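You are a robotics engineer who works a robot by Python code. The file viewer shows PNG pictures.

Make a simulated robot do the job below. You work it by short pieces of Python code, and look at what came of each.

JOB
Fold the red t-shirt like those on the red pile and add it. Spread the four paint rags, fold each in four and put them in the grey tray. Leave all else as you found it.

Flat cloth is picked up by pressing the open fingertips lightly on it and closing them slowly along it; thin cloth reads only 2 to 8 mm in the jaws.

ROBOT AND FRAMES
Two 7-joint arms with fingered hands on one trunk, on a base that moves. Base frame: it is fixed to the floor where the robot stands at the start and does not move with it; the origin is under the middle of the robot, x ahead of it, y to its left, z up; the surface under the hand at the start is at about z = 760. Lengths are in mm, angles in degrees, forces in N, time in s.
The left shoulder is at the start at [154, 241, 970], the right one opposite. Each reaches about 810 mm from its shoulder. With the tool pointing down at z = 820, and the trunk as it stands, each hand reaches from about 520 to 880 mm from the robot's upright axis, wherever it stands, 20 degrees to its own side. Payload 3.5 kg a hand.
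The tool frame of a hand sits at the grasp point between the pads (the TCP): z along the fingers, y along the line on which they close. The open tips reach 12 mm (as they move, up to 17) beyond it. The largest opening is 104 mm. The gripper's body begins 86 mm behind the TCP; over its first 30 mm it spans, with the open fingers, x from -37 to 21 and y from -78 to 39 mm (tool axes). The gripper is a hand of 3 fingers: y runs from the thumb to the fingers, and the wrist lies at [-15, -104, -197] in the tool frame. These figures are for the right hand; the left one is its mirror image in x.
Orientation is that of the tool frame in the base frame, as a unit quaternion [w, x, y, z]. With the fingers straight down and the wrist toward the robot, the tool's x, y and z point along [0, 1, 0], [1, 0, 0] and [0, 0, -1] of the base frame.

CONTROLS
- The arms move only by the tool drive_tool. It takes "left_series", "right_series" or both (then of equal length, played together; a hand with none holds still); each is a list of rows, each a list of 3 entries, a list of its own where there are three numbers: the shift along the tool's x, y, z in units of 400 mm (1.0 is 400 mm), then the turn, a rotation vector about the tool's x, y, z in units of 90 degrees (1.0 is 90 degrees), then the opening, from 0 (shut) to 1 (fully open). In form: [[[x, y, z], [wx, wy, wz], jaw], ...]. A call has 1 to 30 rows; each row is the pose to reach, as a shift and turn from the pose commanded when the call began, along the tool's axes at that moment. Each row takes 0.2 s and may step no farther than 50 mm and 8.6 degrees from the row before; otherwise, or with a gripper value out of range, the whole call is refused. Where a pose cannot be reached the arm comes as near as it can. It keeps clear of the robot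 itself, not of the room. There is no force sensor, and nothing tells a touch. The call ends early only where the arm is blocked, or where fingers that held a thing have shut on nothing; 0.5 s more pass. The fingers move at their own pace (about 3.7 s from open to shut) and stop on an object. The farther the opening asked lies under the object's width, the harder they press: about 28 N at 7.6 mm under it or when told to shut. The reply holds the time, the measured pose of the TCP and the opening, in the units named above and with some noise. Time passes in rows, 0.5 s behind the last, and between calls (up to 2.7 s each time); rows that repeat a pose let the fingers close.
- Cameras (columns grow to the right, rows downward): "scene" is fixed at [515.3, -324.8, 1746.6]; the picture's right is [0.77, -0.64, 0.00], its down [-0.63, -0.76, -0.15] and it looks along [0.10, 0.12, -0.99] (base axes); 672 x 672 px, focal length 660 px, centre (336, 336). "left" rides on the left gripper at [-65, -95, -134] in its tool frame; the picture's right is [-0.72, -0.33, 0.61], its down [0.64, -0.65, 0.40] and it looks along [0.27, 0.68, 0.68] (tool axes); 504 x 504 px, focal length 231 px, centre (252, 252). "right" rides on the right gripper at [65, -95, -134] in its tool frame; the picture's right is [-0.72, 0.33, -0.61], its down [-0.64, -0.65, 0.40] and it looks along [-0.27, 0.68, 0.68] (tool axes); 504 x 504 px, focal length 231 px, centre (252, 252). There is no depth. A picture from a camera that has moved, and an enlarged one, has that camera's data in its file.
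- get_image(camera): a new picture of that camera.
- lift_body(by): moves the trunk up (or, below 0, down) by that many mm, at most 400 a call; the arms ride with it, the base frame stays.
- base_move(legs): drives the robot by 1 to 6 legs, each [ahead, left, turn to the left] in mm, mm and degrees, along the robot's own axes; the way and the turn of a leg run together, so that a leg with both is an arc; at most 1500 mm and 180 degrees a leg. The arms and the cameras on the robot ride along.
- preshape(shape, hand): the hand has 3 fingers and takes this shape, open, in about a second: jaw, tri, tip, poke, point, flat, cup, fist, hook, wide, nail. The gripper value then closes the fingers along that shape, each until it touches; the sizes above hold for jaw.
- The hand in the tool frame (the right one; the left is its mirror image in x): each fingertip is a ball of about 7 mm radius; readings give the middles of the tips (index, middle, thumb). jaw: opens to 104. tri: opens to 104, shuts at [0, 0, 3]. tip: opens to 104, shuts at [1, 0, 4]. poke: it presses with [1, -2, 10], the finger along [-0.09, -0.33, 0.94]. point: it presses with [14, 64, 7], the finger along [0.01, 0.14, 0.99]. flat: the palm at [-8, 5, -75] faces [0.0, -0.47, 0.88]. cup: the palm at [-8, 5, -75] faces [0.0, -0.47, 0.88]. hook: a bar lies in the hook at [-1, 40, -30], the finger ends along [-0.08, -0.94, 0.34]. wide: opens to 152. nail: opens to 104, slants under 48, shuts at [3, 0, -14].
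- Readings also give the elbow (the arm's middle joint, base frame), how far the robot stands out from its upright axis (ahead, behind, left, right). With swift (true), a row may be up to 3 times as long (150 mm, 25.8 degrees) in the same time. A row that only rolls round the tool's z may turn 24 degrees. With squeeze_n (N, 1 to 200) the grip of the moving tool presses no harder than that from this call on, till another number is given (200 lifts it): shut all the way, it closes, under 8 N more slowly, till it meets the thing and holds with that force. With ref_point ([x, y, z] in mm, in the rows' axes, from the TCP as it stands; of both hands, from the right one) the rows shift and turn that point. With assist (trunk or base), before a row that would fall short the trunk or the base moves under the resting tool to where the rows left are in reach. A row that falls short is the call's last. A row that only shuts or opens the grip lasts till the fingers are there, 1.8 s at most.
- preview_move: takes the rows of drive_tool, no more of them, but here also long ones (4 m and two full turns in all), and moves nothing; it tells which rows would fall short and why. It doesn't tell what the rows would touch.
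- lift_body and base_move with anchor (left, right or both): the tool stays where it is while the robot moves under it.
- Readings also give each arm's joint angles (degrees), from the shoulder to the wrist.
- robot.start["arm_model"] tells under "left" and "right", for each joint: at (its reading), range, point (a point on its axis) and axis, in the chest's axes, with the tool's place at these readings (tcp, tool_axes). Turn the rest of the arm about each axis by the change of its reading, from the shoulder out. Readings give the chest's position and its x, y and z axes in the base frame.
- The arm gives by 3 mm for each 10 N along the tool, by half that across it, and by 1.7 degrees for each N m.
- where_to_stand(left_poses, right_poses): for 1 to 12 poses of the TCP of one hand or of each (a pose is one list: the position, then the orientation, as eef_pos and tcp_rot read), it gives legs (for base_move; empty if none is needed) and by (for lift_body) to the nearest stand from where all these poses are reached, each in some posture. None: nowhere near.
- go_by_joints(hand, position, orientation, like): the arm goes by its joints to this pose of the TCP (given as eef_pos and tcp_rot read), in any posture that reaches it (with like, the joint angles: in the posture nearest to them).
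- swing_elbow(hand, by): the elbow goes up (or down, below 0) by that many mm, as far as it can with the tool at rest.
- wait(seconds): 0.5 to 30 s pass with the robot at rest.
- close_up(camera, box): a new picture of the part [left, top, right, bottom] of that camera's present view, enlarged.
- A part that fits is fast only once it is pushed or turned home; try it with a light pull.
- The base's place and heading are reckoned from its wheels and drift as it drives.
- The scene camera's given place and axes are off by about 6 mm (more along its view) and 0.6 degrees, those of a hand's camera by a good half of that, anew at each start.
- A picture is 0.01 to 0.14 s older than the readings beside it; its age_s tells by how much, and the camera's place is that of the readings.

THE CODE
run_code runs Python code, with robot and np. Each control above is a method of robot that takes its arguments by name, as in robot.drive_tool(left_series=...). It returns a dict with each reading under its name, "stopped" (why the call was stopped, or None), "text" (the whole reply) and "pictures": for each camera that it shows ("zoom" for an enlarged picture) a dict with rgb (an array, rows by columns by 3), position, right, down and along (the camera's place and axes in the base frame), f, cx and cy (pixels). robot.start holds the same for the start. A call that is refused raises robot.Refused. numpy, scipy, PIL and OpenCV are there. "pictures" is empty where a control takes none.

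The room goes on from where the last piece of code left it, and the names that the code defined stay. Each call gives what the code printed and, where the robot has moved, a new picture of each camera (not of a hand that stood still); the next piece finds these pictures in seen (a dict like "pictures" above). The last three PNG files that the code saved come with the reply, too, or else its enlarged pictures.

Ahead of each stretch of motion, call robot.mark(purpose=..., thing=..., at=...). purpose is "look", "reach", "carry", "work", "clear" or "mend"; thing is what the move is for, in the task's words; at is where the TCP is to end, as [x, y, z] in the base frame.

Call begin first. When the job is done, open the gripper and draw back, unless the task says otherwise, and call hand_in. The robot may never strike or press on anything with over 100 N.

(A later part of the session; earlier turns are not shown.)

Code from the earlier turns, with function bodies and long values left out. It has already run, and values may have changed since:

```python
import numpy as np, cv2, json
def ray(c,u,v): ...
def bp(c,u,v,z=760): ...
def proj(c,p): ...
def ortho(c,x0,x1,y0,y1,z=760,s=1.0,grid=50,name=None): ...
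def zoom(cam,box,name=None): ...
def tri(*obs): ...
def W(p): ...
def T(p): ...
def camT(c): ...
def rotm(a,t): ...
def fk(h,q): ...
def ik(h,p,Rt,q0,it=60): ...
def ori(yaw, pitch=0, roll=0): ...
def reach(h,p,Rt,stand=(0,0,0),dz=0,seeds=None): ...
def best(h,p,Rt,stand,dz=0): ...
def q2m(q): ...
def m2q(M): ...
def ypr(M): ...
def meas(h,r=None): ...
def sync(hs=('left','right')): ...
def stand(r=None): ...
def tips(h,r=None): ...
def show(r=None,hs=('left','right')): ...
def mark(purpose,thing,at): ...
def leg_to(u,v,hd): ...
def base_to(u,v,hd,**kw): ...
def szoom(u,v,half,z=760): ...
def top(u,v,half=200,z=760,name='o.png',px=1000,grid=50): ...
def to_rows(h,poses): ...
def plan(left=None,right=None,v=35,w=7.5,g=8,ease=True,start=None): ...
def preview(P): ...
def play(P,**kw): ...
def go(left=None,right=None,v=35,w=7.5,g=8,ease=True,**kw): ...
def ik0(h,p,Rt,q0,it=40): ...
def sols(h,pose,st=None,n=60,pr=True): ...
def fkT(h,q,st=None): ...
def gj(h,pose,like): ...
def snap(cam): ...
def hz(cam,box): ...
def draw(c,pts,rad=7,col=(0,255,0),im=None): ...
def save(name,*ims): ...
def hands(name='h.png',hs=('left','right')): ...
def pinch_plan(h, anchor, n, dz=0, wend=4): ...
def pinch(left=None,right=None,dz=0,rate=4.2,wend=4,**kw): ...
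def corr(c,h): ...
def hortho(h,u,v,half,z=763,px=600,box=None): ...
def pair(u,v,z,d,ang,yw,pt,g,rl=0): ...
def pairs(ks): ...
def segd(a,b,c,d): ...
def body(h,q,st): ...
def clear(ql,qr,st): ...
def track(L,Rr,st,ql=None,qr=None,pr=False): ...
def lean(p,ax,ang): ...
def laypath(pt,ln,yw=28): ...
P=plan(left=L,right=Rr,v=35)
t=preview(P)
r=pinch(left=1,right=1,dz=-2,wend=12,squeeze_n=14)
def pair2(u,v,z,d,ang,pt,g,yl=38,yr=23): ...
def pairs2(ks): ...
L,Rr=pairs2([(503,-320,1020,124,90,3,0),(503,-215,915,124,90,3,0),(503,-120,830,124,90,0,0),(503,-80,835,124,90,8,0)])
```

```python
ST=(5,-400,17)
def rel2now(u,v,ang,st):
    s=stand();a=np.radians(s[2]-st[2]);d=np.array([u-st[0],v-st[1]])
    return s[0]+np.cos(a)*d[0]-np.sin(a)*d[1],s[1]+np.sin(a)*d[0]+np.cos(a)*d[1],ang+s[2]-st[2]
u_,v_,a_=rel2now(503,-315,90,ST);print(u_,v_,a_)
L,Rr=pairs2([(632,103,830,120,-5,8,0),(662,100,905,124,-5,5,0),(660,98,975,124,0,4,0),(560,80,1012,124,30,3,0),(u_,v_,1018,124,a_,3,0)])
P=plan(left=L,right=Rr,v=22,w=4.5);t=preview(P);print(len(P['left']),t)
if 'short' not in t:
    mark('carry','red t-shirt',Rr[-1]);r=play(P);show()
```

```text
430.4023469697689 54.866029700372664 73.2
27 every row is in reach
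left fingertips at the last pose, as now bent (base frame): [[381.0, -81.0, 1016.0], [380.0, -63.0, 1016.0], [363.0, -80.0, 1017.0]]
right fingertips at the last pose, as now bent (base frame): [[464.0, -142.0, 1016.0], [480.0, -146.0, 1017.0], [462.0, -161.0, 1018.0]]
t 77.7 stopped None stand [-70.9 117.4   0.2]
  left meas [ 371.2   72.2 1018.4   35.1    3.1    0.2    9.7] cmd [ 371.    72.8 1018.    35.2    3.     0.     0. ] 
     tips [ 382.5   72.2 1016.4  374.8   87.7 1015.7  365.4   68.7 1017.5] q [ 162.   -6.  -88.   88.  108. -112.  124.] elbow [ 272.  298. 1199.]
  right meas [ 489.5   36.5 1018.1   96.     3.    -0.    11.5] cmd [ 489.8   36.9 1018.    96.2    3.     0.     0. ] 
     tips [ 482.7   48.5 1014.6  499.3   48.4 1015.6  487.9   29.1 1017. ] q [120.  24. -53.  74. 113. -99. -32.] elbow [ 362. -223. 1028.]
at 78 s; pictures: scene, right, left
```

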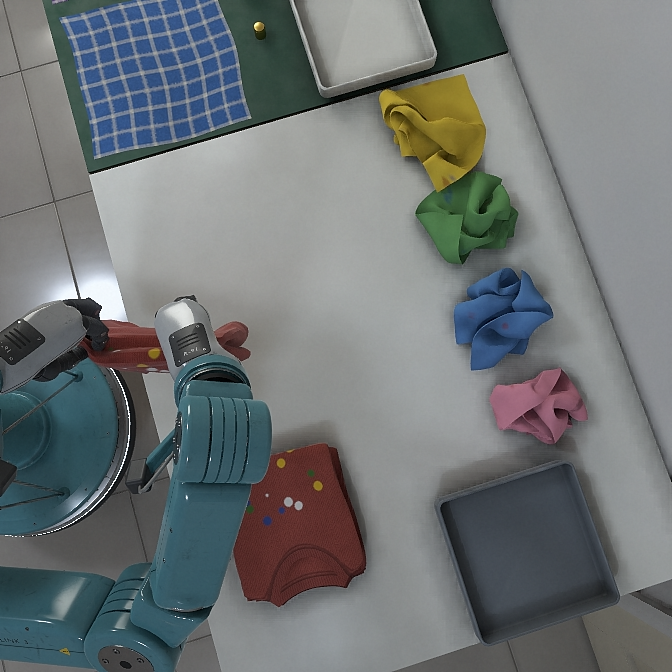

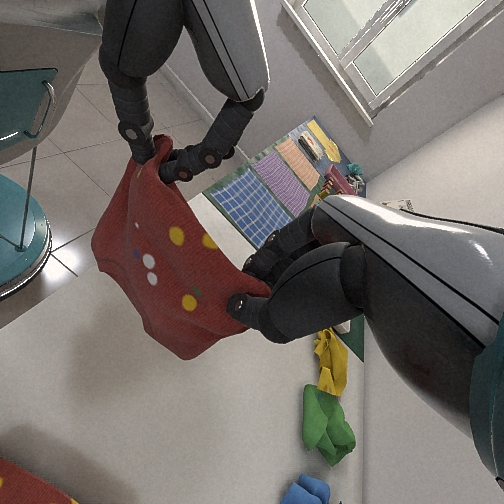

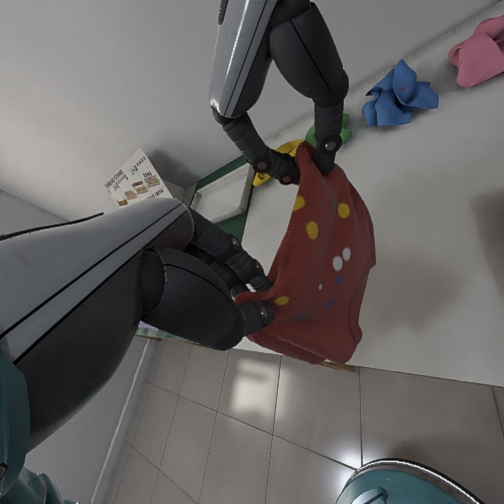

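```python
a=corr(hz('left',[230,190,410,370]),'left');b=corr(hz('right',[80,185,260,365]),'right');save('a.png',a['rgb'],b['rgb']);hl,hr=a,b
save('b.png',szoom(430,55,110,z=950)['rgb'])
```

```text
at 79 s; pictures: a.png, b.png
```

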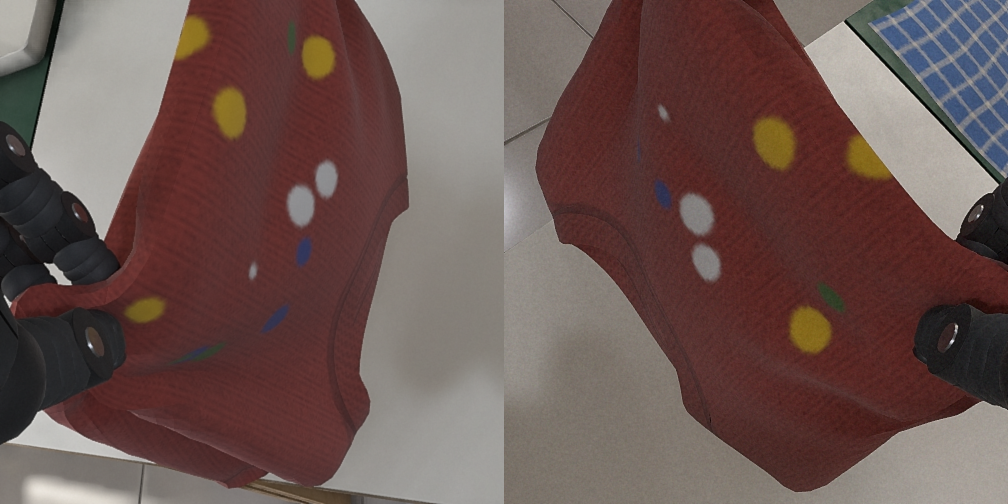

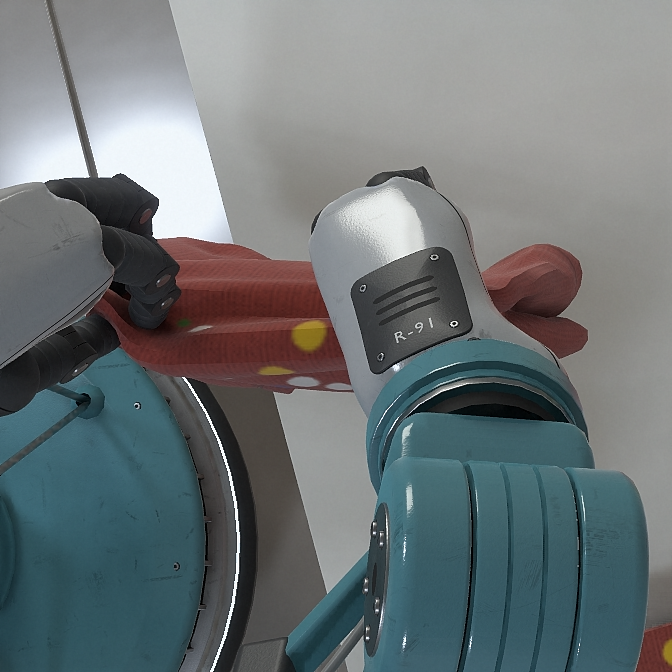

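```python
print('collar near',tri((hl,369,402),(hr,58,242)),'collar far',tri((hl,408,207),(hr,181,408)),'white',tri((hl,300,206),(hr,193,214)),tri((hl,326,179),(hr,202,262)),'yellow',tri((hl,318,57),(hr,306,329)))
zb=min(tri((hl,369,402),(hr,58,242))[0][2],tri((hl,408,207),(hr,181,408))[0][2])
if zb>822:
    mark('carry','red t-shirt',[503,-315,1018]);r=base_to(*ST);show()
```

```text
collar near (array([383.4,  50.2, 856.7]), [0.6, 0.6]) collar far (array([465.7,  28.5, 864.9]), [0.2, 0.2]) white (array([420. ,  34.8, 967.6]), [0.7, 0.7]) (array([431.7,  29. , 961. ]), [0.6, 0.6]) yellow (array([465.6,  24.3, 980.3]), [0.6, 0.6])
t 81.7 stopped None stand [   7.6 -400.6   16.8]
  left meas [ 442.5 -315.8 1018.3   51.9    3.1    0.1    9.7] cmd [ 442.5 -315.8 1018.3   51.9    3.1    0.1    0. ] 
     tips [ 453.3 -312.5 1016.3  441.5 -299.9 1015.6  438.1 -320.9 1017.4] q [ 162.   -6.  -88.   88.  108. -112.  124.] elbow [ 282. -129. 1199.]
  right meas [ 566.2 -315.7 1018.   112.9    3.    -0.    11.5] cmd [ 566.2 -315.7 1018.   112.9    3.    -0.     0. ] 
     tips [ 556.2 -306.2 1014.4  572.1 -301.5 1015.5  566.8 -323.3 1016.9] q [120.  24. -53.  74. 113. -99. -33.] elbow [ 519. -601. 1028.]
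at 82 s; pictures: scene, right, left
```

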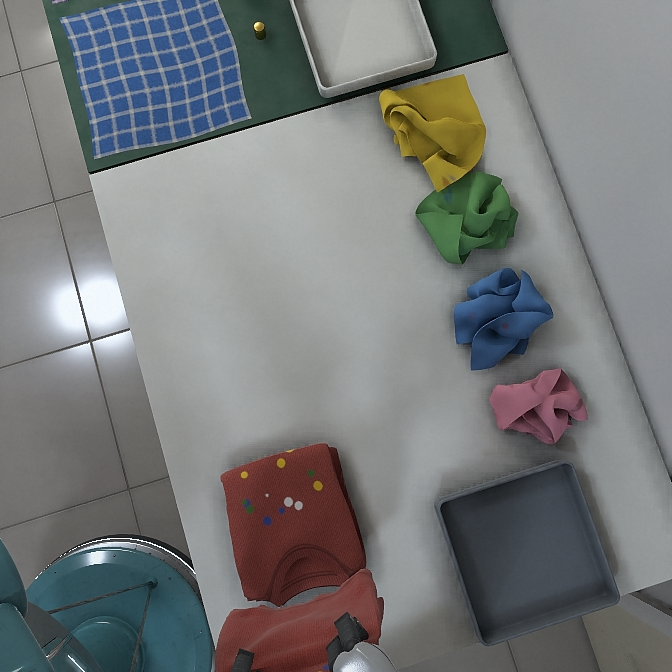

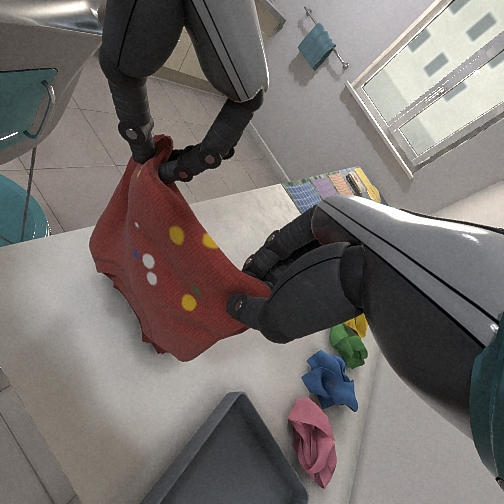

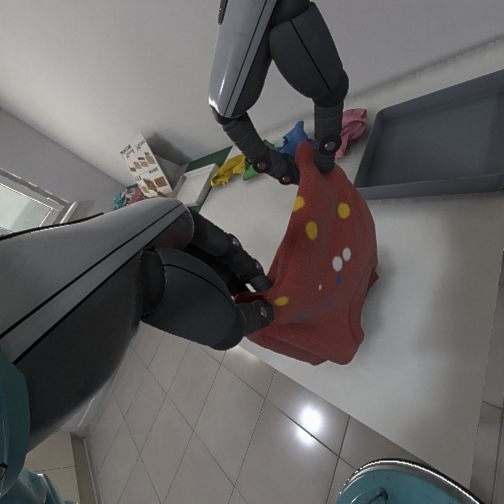

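```python
cL=corr(snap('left'),'left');cR=corr(snap('right'),'right');cS=snap('scene')
save('a.png',ortho(cL,300,1000,-500,100,z=762,s=1),ortho(cR,300,1000,-500,100,z=762,s=1),ortho(cS,300,1000,-500,100,z=762,s=1))
c=camT(zoom('scene',[205,480,397,672]));save('b.png',draw(c,np.vstack([tips('left'),tips('right')])))
print('front edge L',bp(cL,320,381,762),bp(cL,462,468,762),'R',bp(cR,0,246,762),bp(cR,282,184,762),'right edge',bp(cR,78,500,762),bp(cR,2,372,762),bp(cL,500,214,762),bp(cL,472,464,762))
```

```text
front edge L [ 379.1 -261.2  762. ] [ 372.9 -429.4  762. ] R [ 355.1 -383.5  762. ] [358.6 405.2 762. ] right edge [ 656.2 -435.9  762. ] [ 498.5 -435.2  762. ] [ 680.6 -427.2  762. ] [ 381.2 -435.9  762. ]
at 83 s; pictures: a.png, b.png
```

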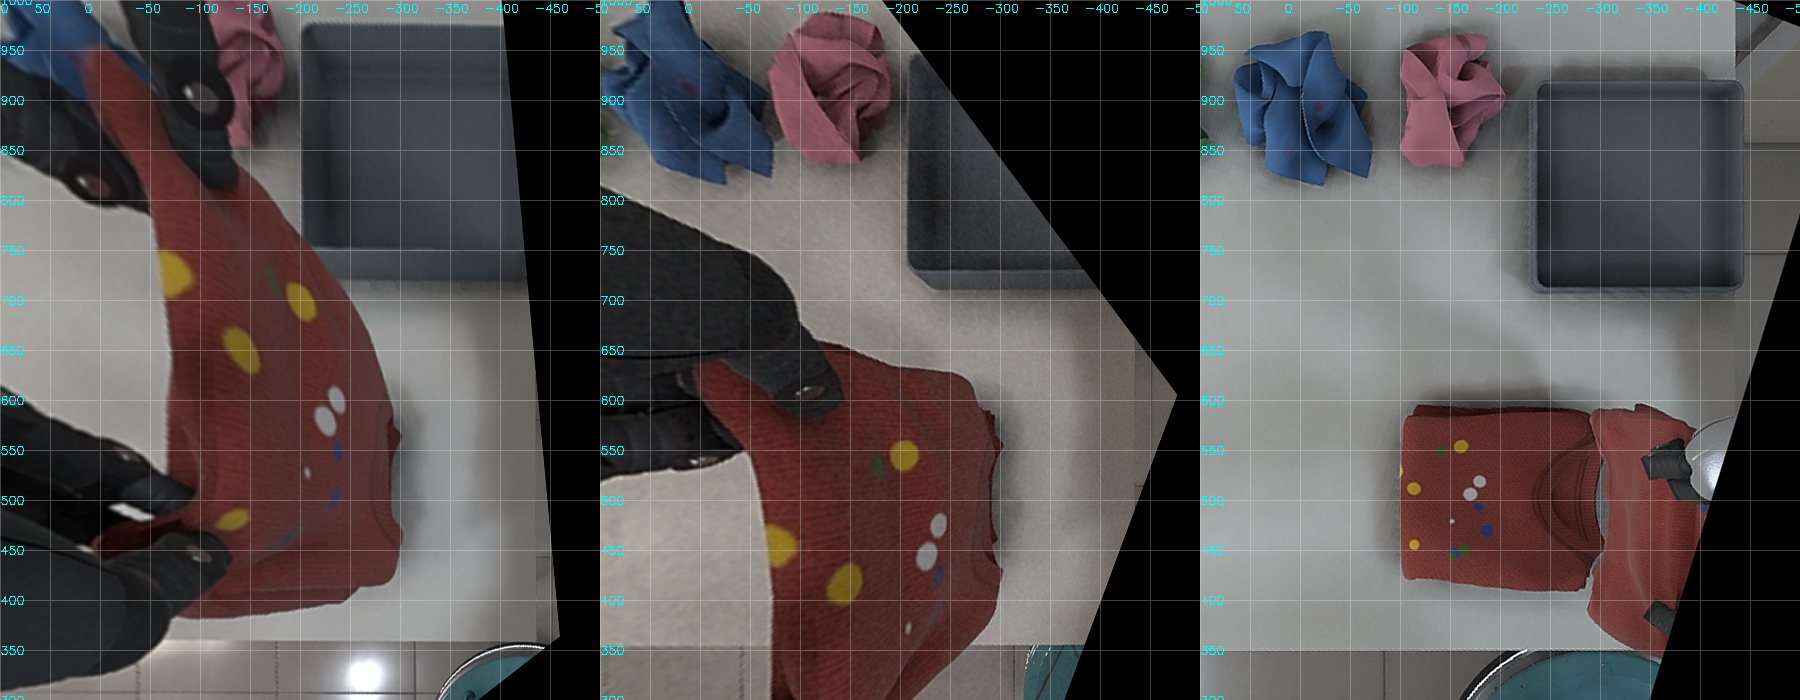

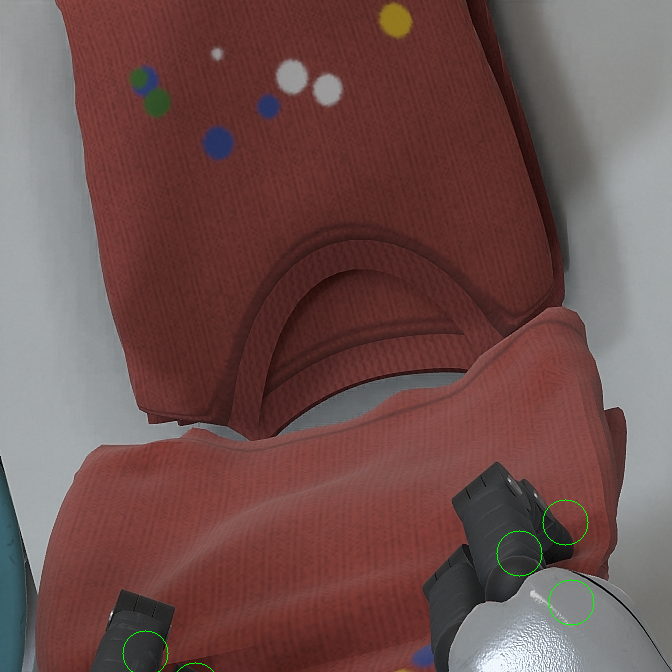

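```python
L,Rr=pairs2([(507,-330,985,124,90,3,0),(508,-320,953,124,90,3,0),(508,-272,924,124,90,2,0),(508,-218,884,124,90,0,0),(508,-170,848,124,90,-2,0),(508,-152,838,124,90,-3,0)])
P=plan(left=L,right=Rr,v=16);t=preview(P);print(len(P['left']),t)
if 'short' not in t:
    mark('carry','red t-shirt',Rr[-1]);r=play(P);show();top(505,-200,140,z=815)
```

```text
19 every row is in reach
left fingertips at the last pose, as now bent (base frame): [[364.0, -314.0, 834.0], [357.0, -298.0, 834.0], [346.0, -315.0, 837.0]]
right fingertips at the last pose, as now bent (base frame): [[461.0, -349.0, 834.0], [478.0, -350.0, 834.0], [464.0, -367.0, 837.0]]
t 87.1 stopped None stand [   7.7 -401.1   16.8]
  left meas [ 445.6 -152.7  837.5   51.9   -3.2    0.1    9.4] cmd [ 446. -152.  838.   52.   -3.    0.    0.] 
     tips [ 456.3 -149.6  834.5  444.4 -137.1  833.5  441.1 -157.8  837.4] q [ 144.   24. -107.  126.   88.  -94.  132.] elbow [ 291.   38. 1119.]
  right meas [ 570.3 -152.4  837.8  112.8   -3.    -0.1   11.3] cmd [ 570. -152.  838.  113.   -3.    0.    0.] 
     tips [ 560.5 -143.3  833.   576.4 -138.5  834.2  570.7 -160.8  836.9] q [108.   0. -65.  58.  95. -82. -40.] elbow [ 504. -475.  961.]
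at 88 s; pictures: scene, right, left, o.png
```

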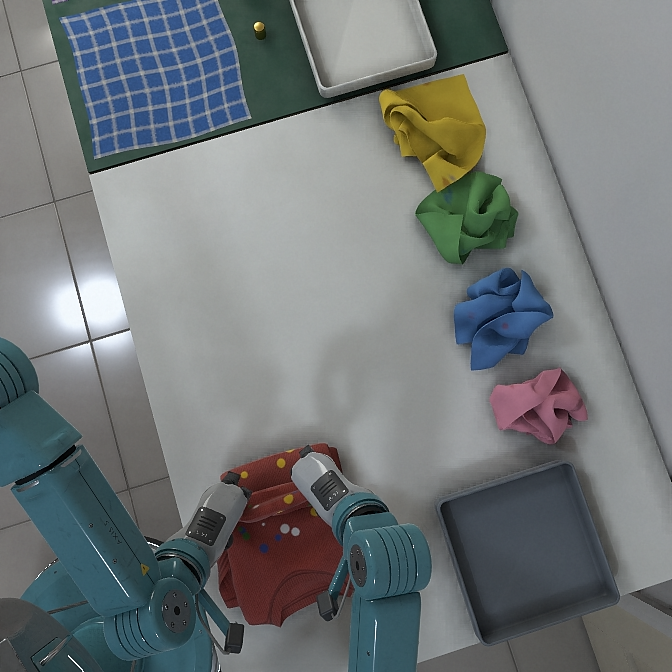

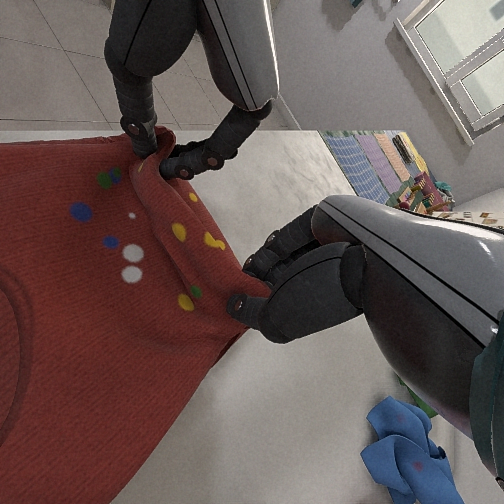

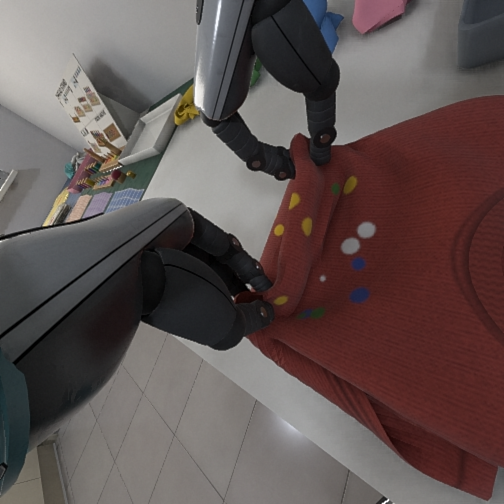

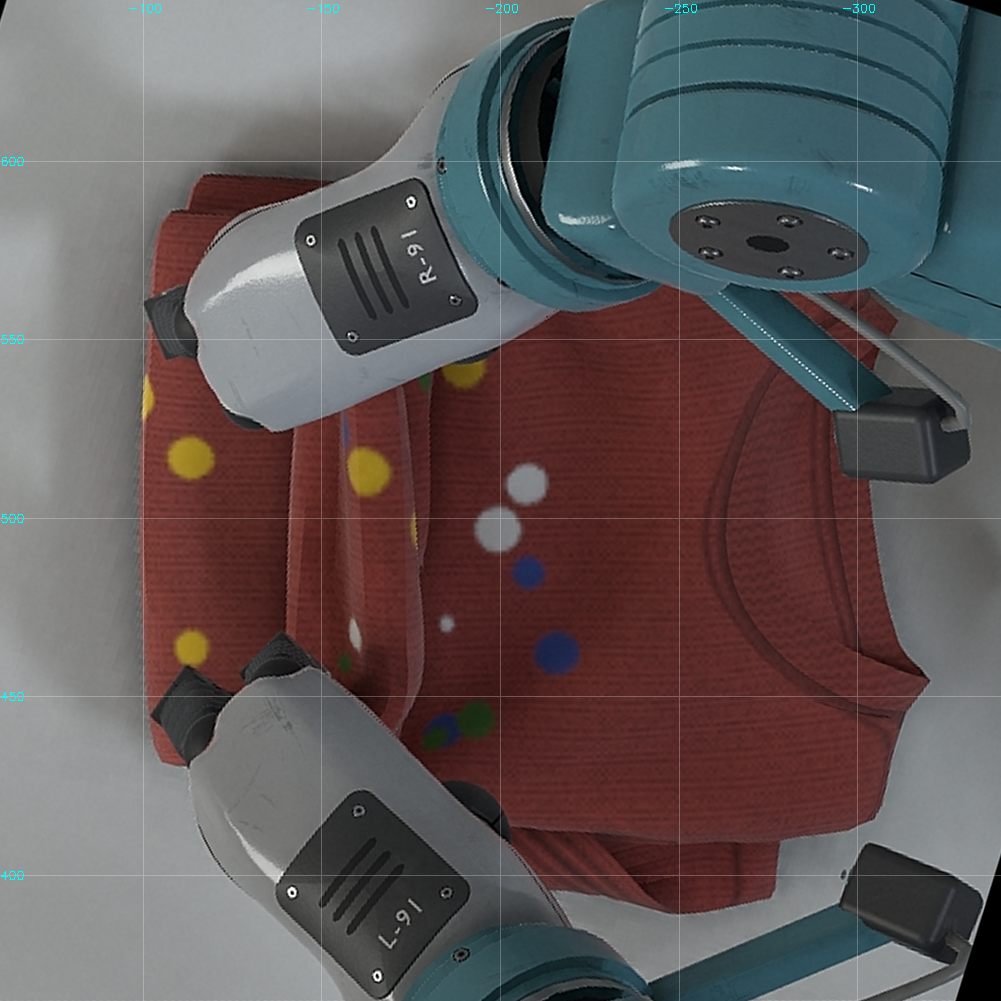

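```python
L,Rr=pairs2([(516,-146,842,124,88,-3,0),(521,-128,840,124,88,-3,0)])
mark('carry','red t-shirt',Rr[-1]);r=go(left=L,right=Rr,v=8)
c=top(505,-200,140,z=815,name='a.png')
```

```text
at 91 s; pictures: scene, right, left, a.png
```

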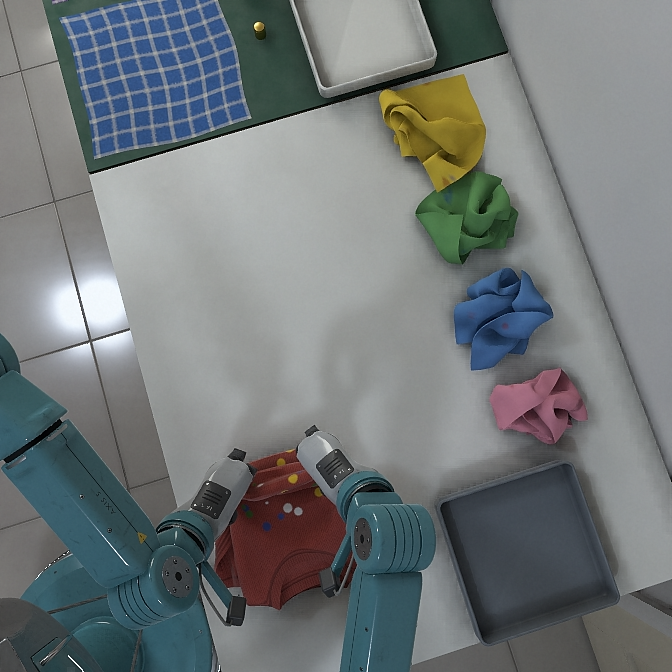

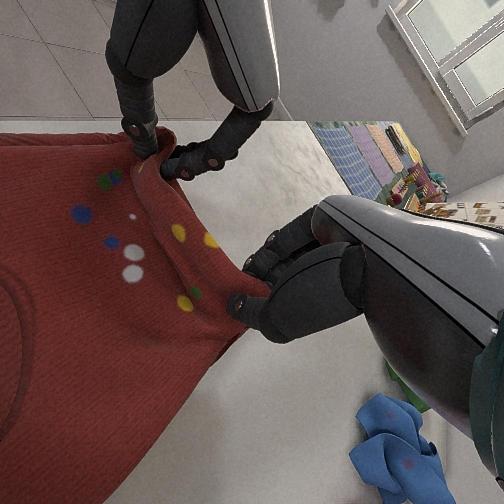

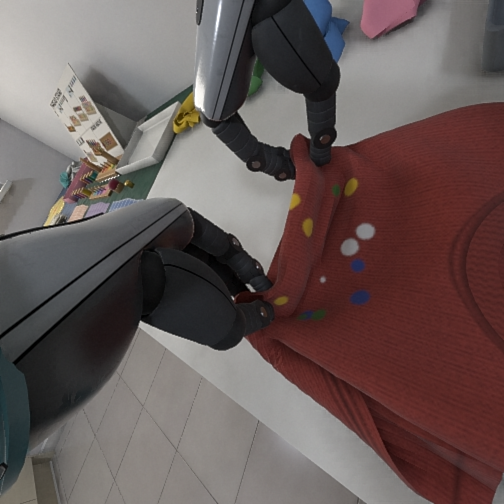

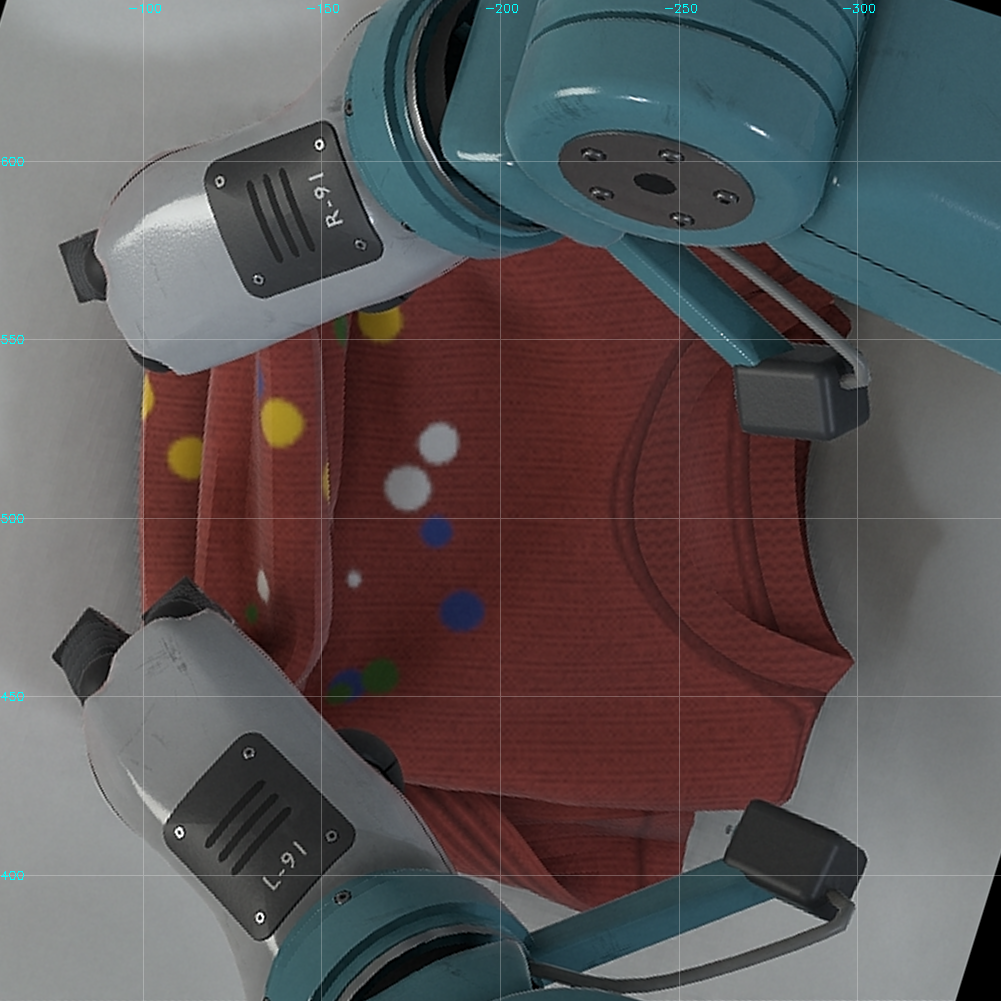

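```python
L,Rr=pairs2([(521,-117,841,120,88,0,30),(521,-85,845,118,88,5,34),(521,-70,885,135,88,8,40)])
P=plan(left=L,right=Rr,v=14,g=5);t=preview(P);print(t)
if 'short' not in t:
    mark('clear','red t-shirt',Rr[-1]);r=play(P);show();top(505,-200,140,z=815)
    save('a.png',zoom('left',[270,220,504,454])['rgb'],zoom('right',[0,100,250,350])['rgb'])
```

```text
right hand would fall short: row 12, 13 (row 12: the arm is stretched; short by 13.0 mm and 0.0 degrees; the last pose is in reach with the trunk moved by -50.0 mm; with assist the robot looks for a place from which the rows are in reach)
left fingertips at the last pose, as now bent (base frame): [[404.0, -240.0, 883.0], [397.0, -223.0, 883.0], [386.0, -240.0, 883.0]]
right fingertips at the last pose, as now bent (base frame): [[510.0, -282.0, 884.0], [527.0, -283.0, 884.0], [512.0, -302.0, 883.0]]
at 91 s; pictures: scene
```

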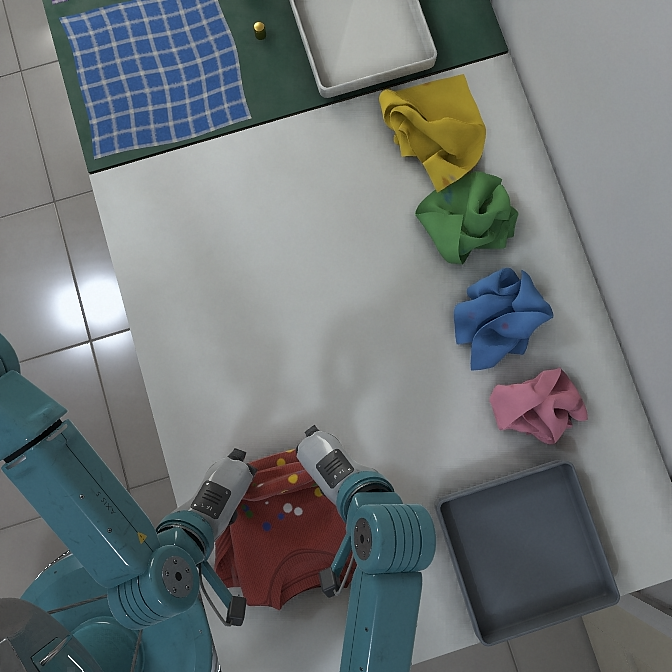

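```python
L,Rr=pairs2([(521,-117,841,120,88,0,30),(521,-85,845,118,88,5,34),(521,-70,885,135,88,8,40)])
Rr[1][3]=104;Rr[2][3]=88;L[2][3]=35;L[2][0]=440
P=plan(left=L,right=Rr,v=14,g=5);t=preview(P);print(t)
if 'short' not in t:
    mark('clear','red t-shirt',Rr[-1]);r=play(P);show();top(505,-200,140,z=815)
    save('a.png',zoom('left',[270,220,504,454])['rgb'],zoom('right',[0,100,250,350])['rgb'])
```

```text
every row is in reach
left fingertips at the last pose, as now bent (base frame): [[390.0, -237.0, 883.0], [388.0, -219.0, 883.0], [373.0, -233.0, 883.0]]
right fingertips at the last pose, as now bent (base frame): [[515.0, -280.0, 884.0], [530.0, -288.0, 884.0], [509.0, -300.0, 883.0]]
t 94.3 stopped None stand [   7.6 -401.    16.8]
  left meas [440.1 -68.5 884.8  35.    7.9  -0.1  39.3] cmd [440.  -67.6 885.   35.    8.    0.   40. ] 
     tips [466.3 -58.4 884.4 455.2 -43.9 884.8 418.2 -83.8 877.7] q [ 154.   45. -110.  139.   74.  -90.  108.] elbow [ 198.  114. 1116.]
  right meas [589.  -72.8 884.8  88.    8.1   0.   39.6] cmd [588.5 -72.4 885.   88.    8.    0.   40. ] 
     tips [ 583.7  -45.1  884.7  599.9  -45.4  884.9  587.5 -100.3  878. ] q [121.  -2. -85.  54. 107. -55. -18.] elbow [ 494. -460. 1020.]
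at 94 s; pictures: scene, right, left, o.png, a.png
```

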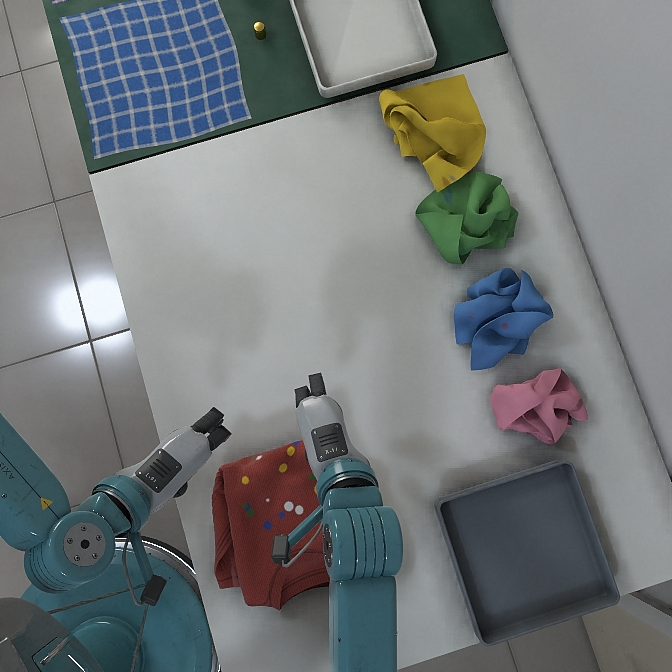

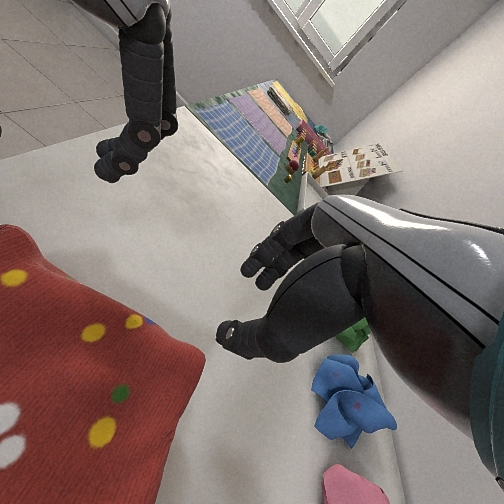

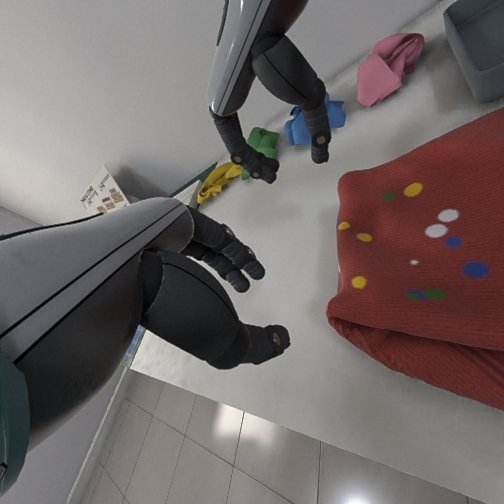

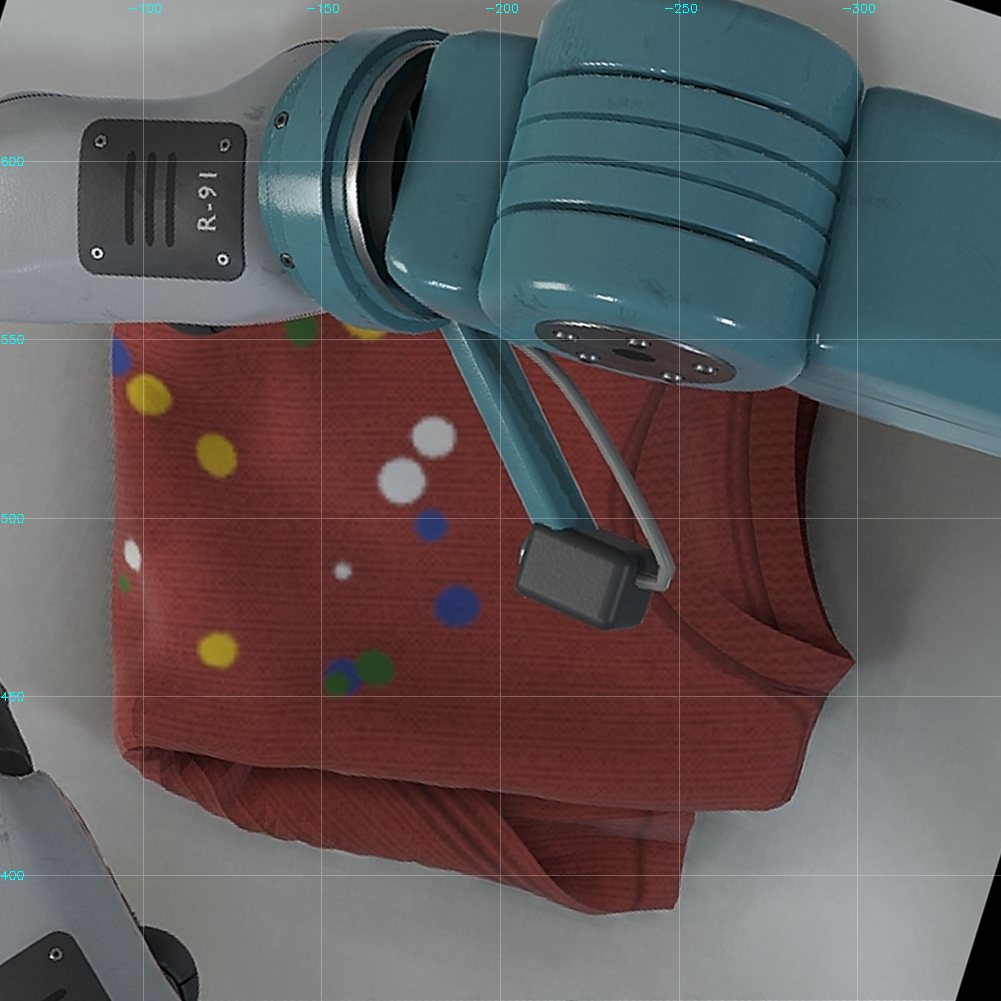

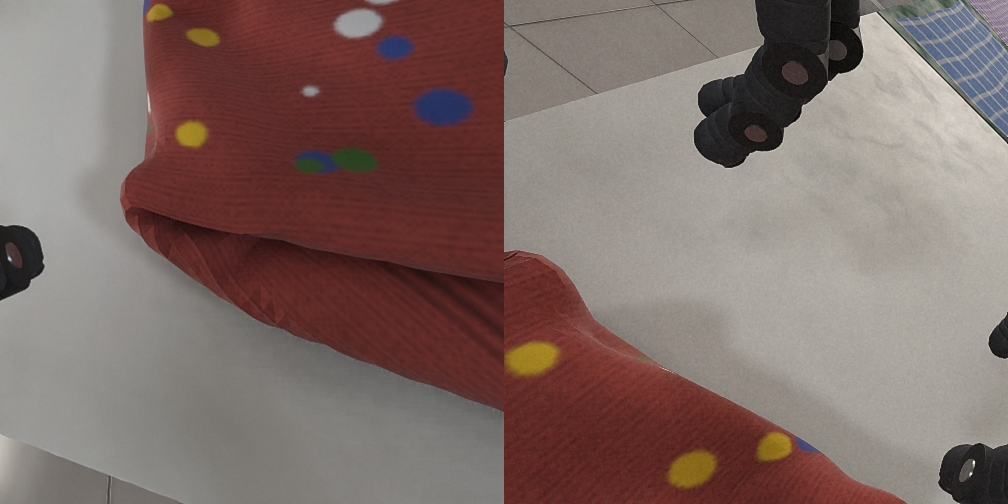

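```python
c=szoom(420,-215,45,z=800);save('a.png',c['rgb'])
top(430,-200,90,z=795,grid=20,name='o.png')
save('b.png',zoom('left',[394,300,504,410])['rgb'])
```

```text
at 94 s; pictures: a.png, o.png, b.png
```

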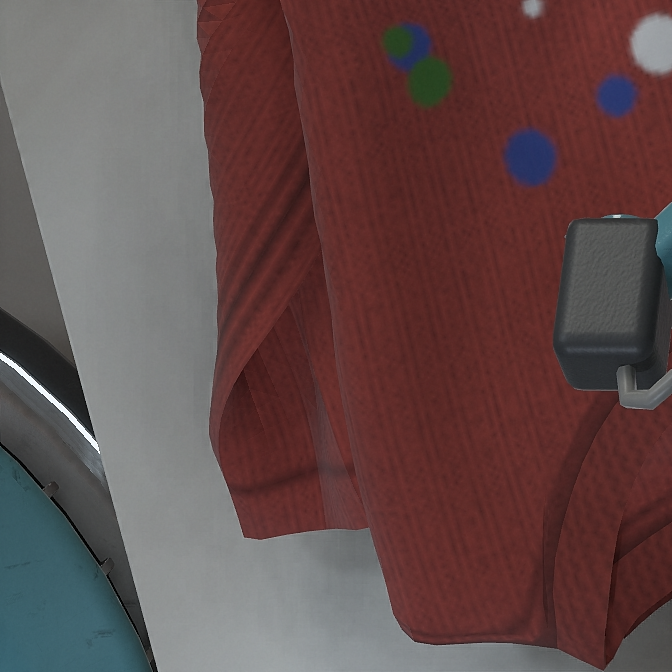

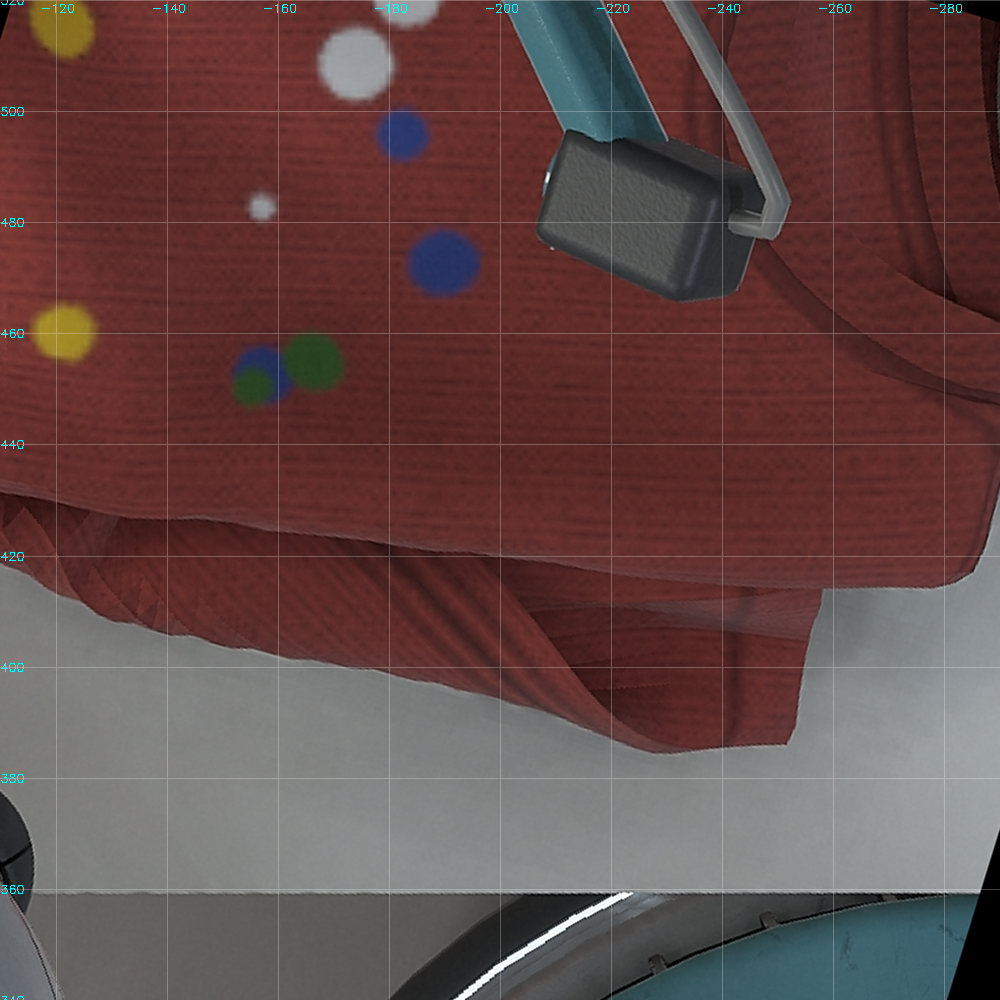

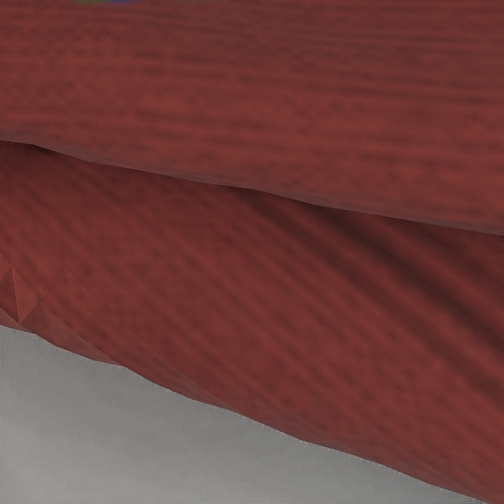

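```python
Lp=[[392,-240,800,-90,0,15,44],[392,-240,771,-90,0,15,44],[400,-235,825,-90,0,35,0],[458,-232,822,-90,0,50,0]]
Rp=[[445,-300,900,80,0,0,40],[470,-255,875,80,0,0,0],[475,-255,878,80,0,0,0],[475,-255,878,80,0,0,0]]
for st in[(7.6,-401,16.8),(-60,-250,0),(-100,-250,0),(-140,-250,0),(-100,-150,0),(-100,-350,5)]:
    print(st,track(Lp,Rp,st))
track(Lp,Rp,(-110,-230,0),pr=True)
```

```text
(7.6, -401, 16.8) (48, 2, 10)
(-60, -250, 0) (7, 2, 25)
(-100, -250, 0) (0, 9, 25)
(-140, -250, 0) (0, 17, 25)
(-100, -150, 0) (0, 22, 25)
(-100, -350, 5) (0, 8, 25)
[ 392 -240  800  -90    0   15] [106.  30. -79. 119.  77. -62.  -5.] 0 | [114.  35. -68.  98. 105. -77. -15.] 0 clear 47
[ 392 -240  771  -90    0   15] [102.  30. -80. 119.  73. -61.  -5.] 0 | [112.  27. -71.  91. 100. -74. -16.] 0 clear 51
[ 400 -235  825  -90    0   35] [107.  32. -80. 131.  55. -65.   3.] 0 | [112.  26. -70.  89. 101. -74. -17.] 0 clear 65
[ 458 -232  822  -90    0   50] [102.  33. -81. 128.  36. -61.  -4.] 0 | [112.  26. -70.  89. 100. -74. -17.] 0 clear 25
at 94 s; pictures: none, as the robot has not moved
```

```python
mark('mend','red t-shirt',[392,-235,830])
r=base_to(-100,-200,0);show();top(505,-200,140,z=815,name='a.png')
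L=[[405,-120,885,-45,4,8,44],[385,-215,835,-90,0,18,44]]
Rr=[[520,-230,905,75,4,0,40],[450,-310,890,80,0,0,40]]
P=plan(left=L,right=Rr,v=35);t=preview(P);print(t)
```

```text
t 96.2 stopped None stand [-105.8 -198.     0.3]
  left meas [407.2  -6.  884.7  18.3   7.9  -0.1  39.3] cmd [407.2  -6.  884.7  18.3   7.9  -0.1  40. ] 
     tips [435.1  -3.9 884.3 428.7  13.2 884.7 381.8 -14.5 877.6] q [ 154.   45. -110.  139.   74.  -90.  108.] elbow [ 229.  239. 1116.]
  right meas [548.5 -53.4 885.2  71.3   8.1  -0.   39.6] cmd [548.5 -53.4 885.2  71.3   8.1  -0.   40. ] 
     tips [551.4 -25.3 885.1 566.8 -30.3 885.3 539.1 -79.2 878.4] q [121.  -2. -85.  53. 107. -55. -18.] elbow [ 346. -396. 1020.]
every row is in reach
left fingertips at the last pose, as now bent (base frame): [[257.0, -370.0, 829.0], [272.0, -376.0, 835.0], [284.0, -322.0, 832.0]]
right fingertips at the last pose, as now bent (base frame): [[305.0, -434.0, 886.0], [319.0, -443.0, 886.0], [281.0, -484.0, 887.0]]
at 96 s; pictures: scene, right, left, a.png
```

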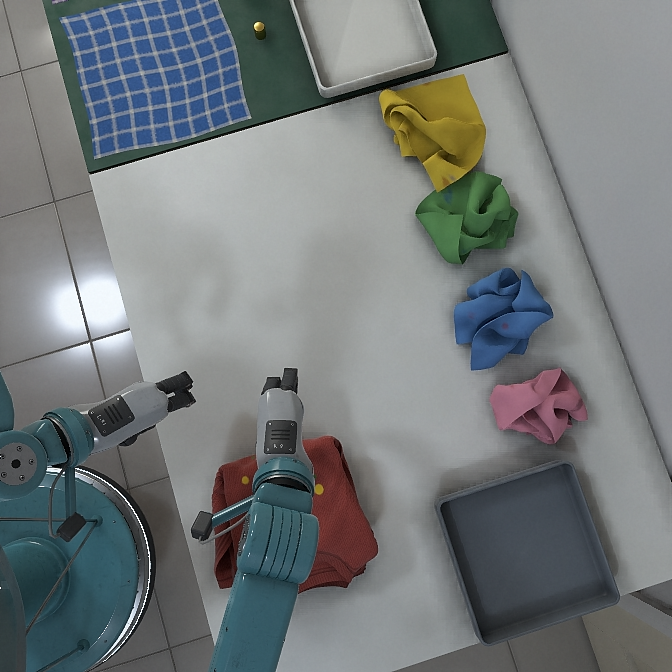

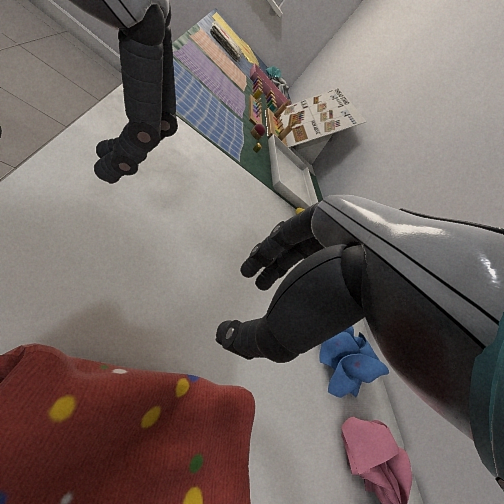

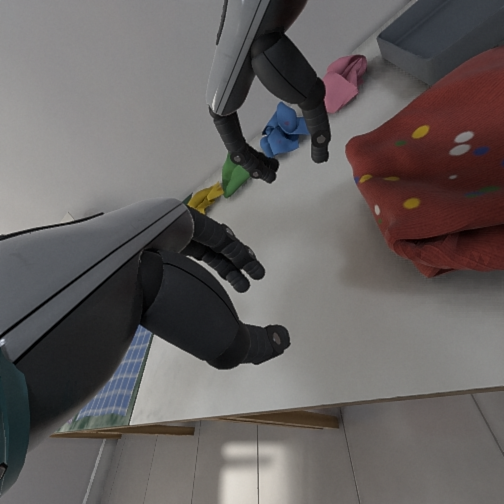

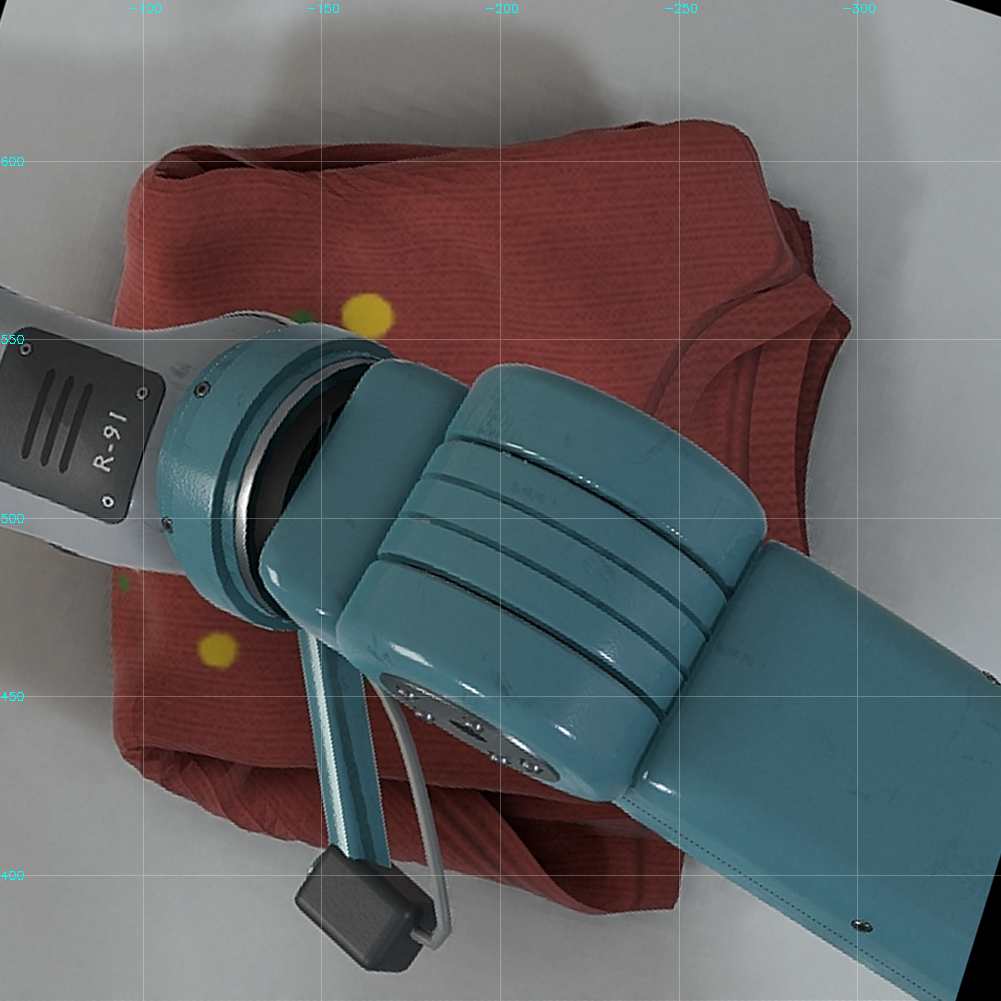

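```python
r=play(P);show();top(440,-230,90,z=795,grid=20,name='o.png')
a=corr(hz('left',[170,140,420,390]),'left');b=corr(hz('right',[90,170,330,410]),'right');save('a.png',a['rgb'],b['rgb']);hl,hr=a,b
```

```text
t 99.9 stopped None stand [-106.1 -197.     0.1]
  left meas [ 384.9 -214.9  835.   -90.1    0.3   17.8   42.8] cmd [ 385. -215.  835.  -90.    0.   18.   44.] 
     tips [ 381.2 -244.3  828.8  396.5 -243.8  834.4  386.  -185.6  832.1] q [ 135.   29. -102.  122.   86.  -42.    4.] elbow [ 307.  165. 1071.]
  right meas [ 449.7 -309.8  889.8   80.1   -0.     0.1   39.6] cmd [ 450. -310.  890.   80.   -0.    0.   40.] 
     tips [ 448.1 -281.9  885.8  464.2 -284.4  886.   444.2 -337.4  886.9] q [122.  45. -81. 101. 114. -70. -23.] elbow [ 282. -629. 1015.]
at 100 s; pictures: scene, right, left, o.png, a.png
```

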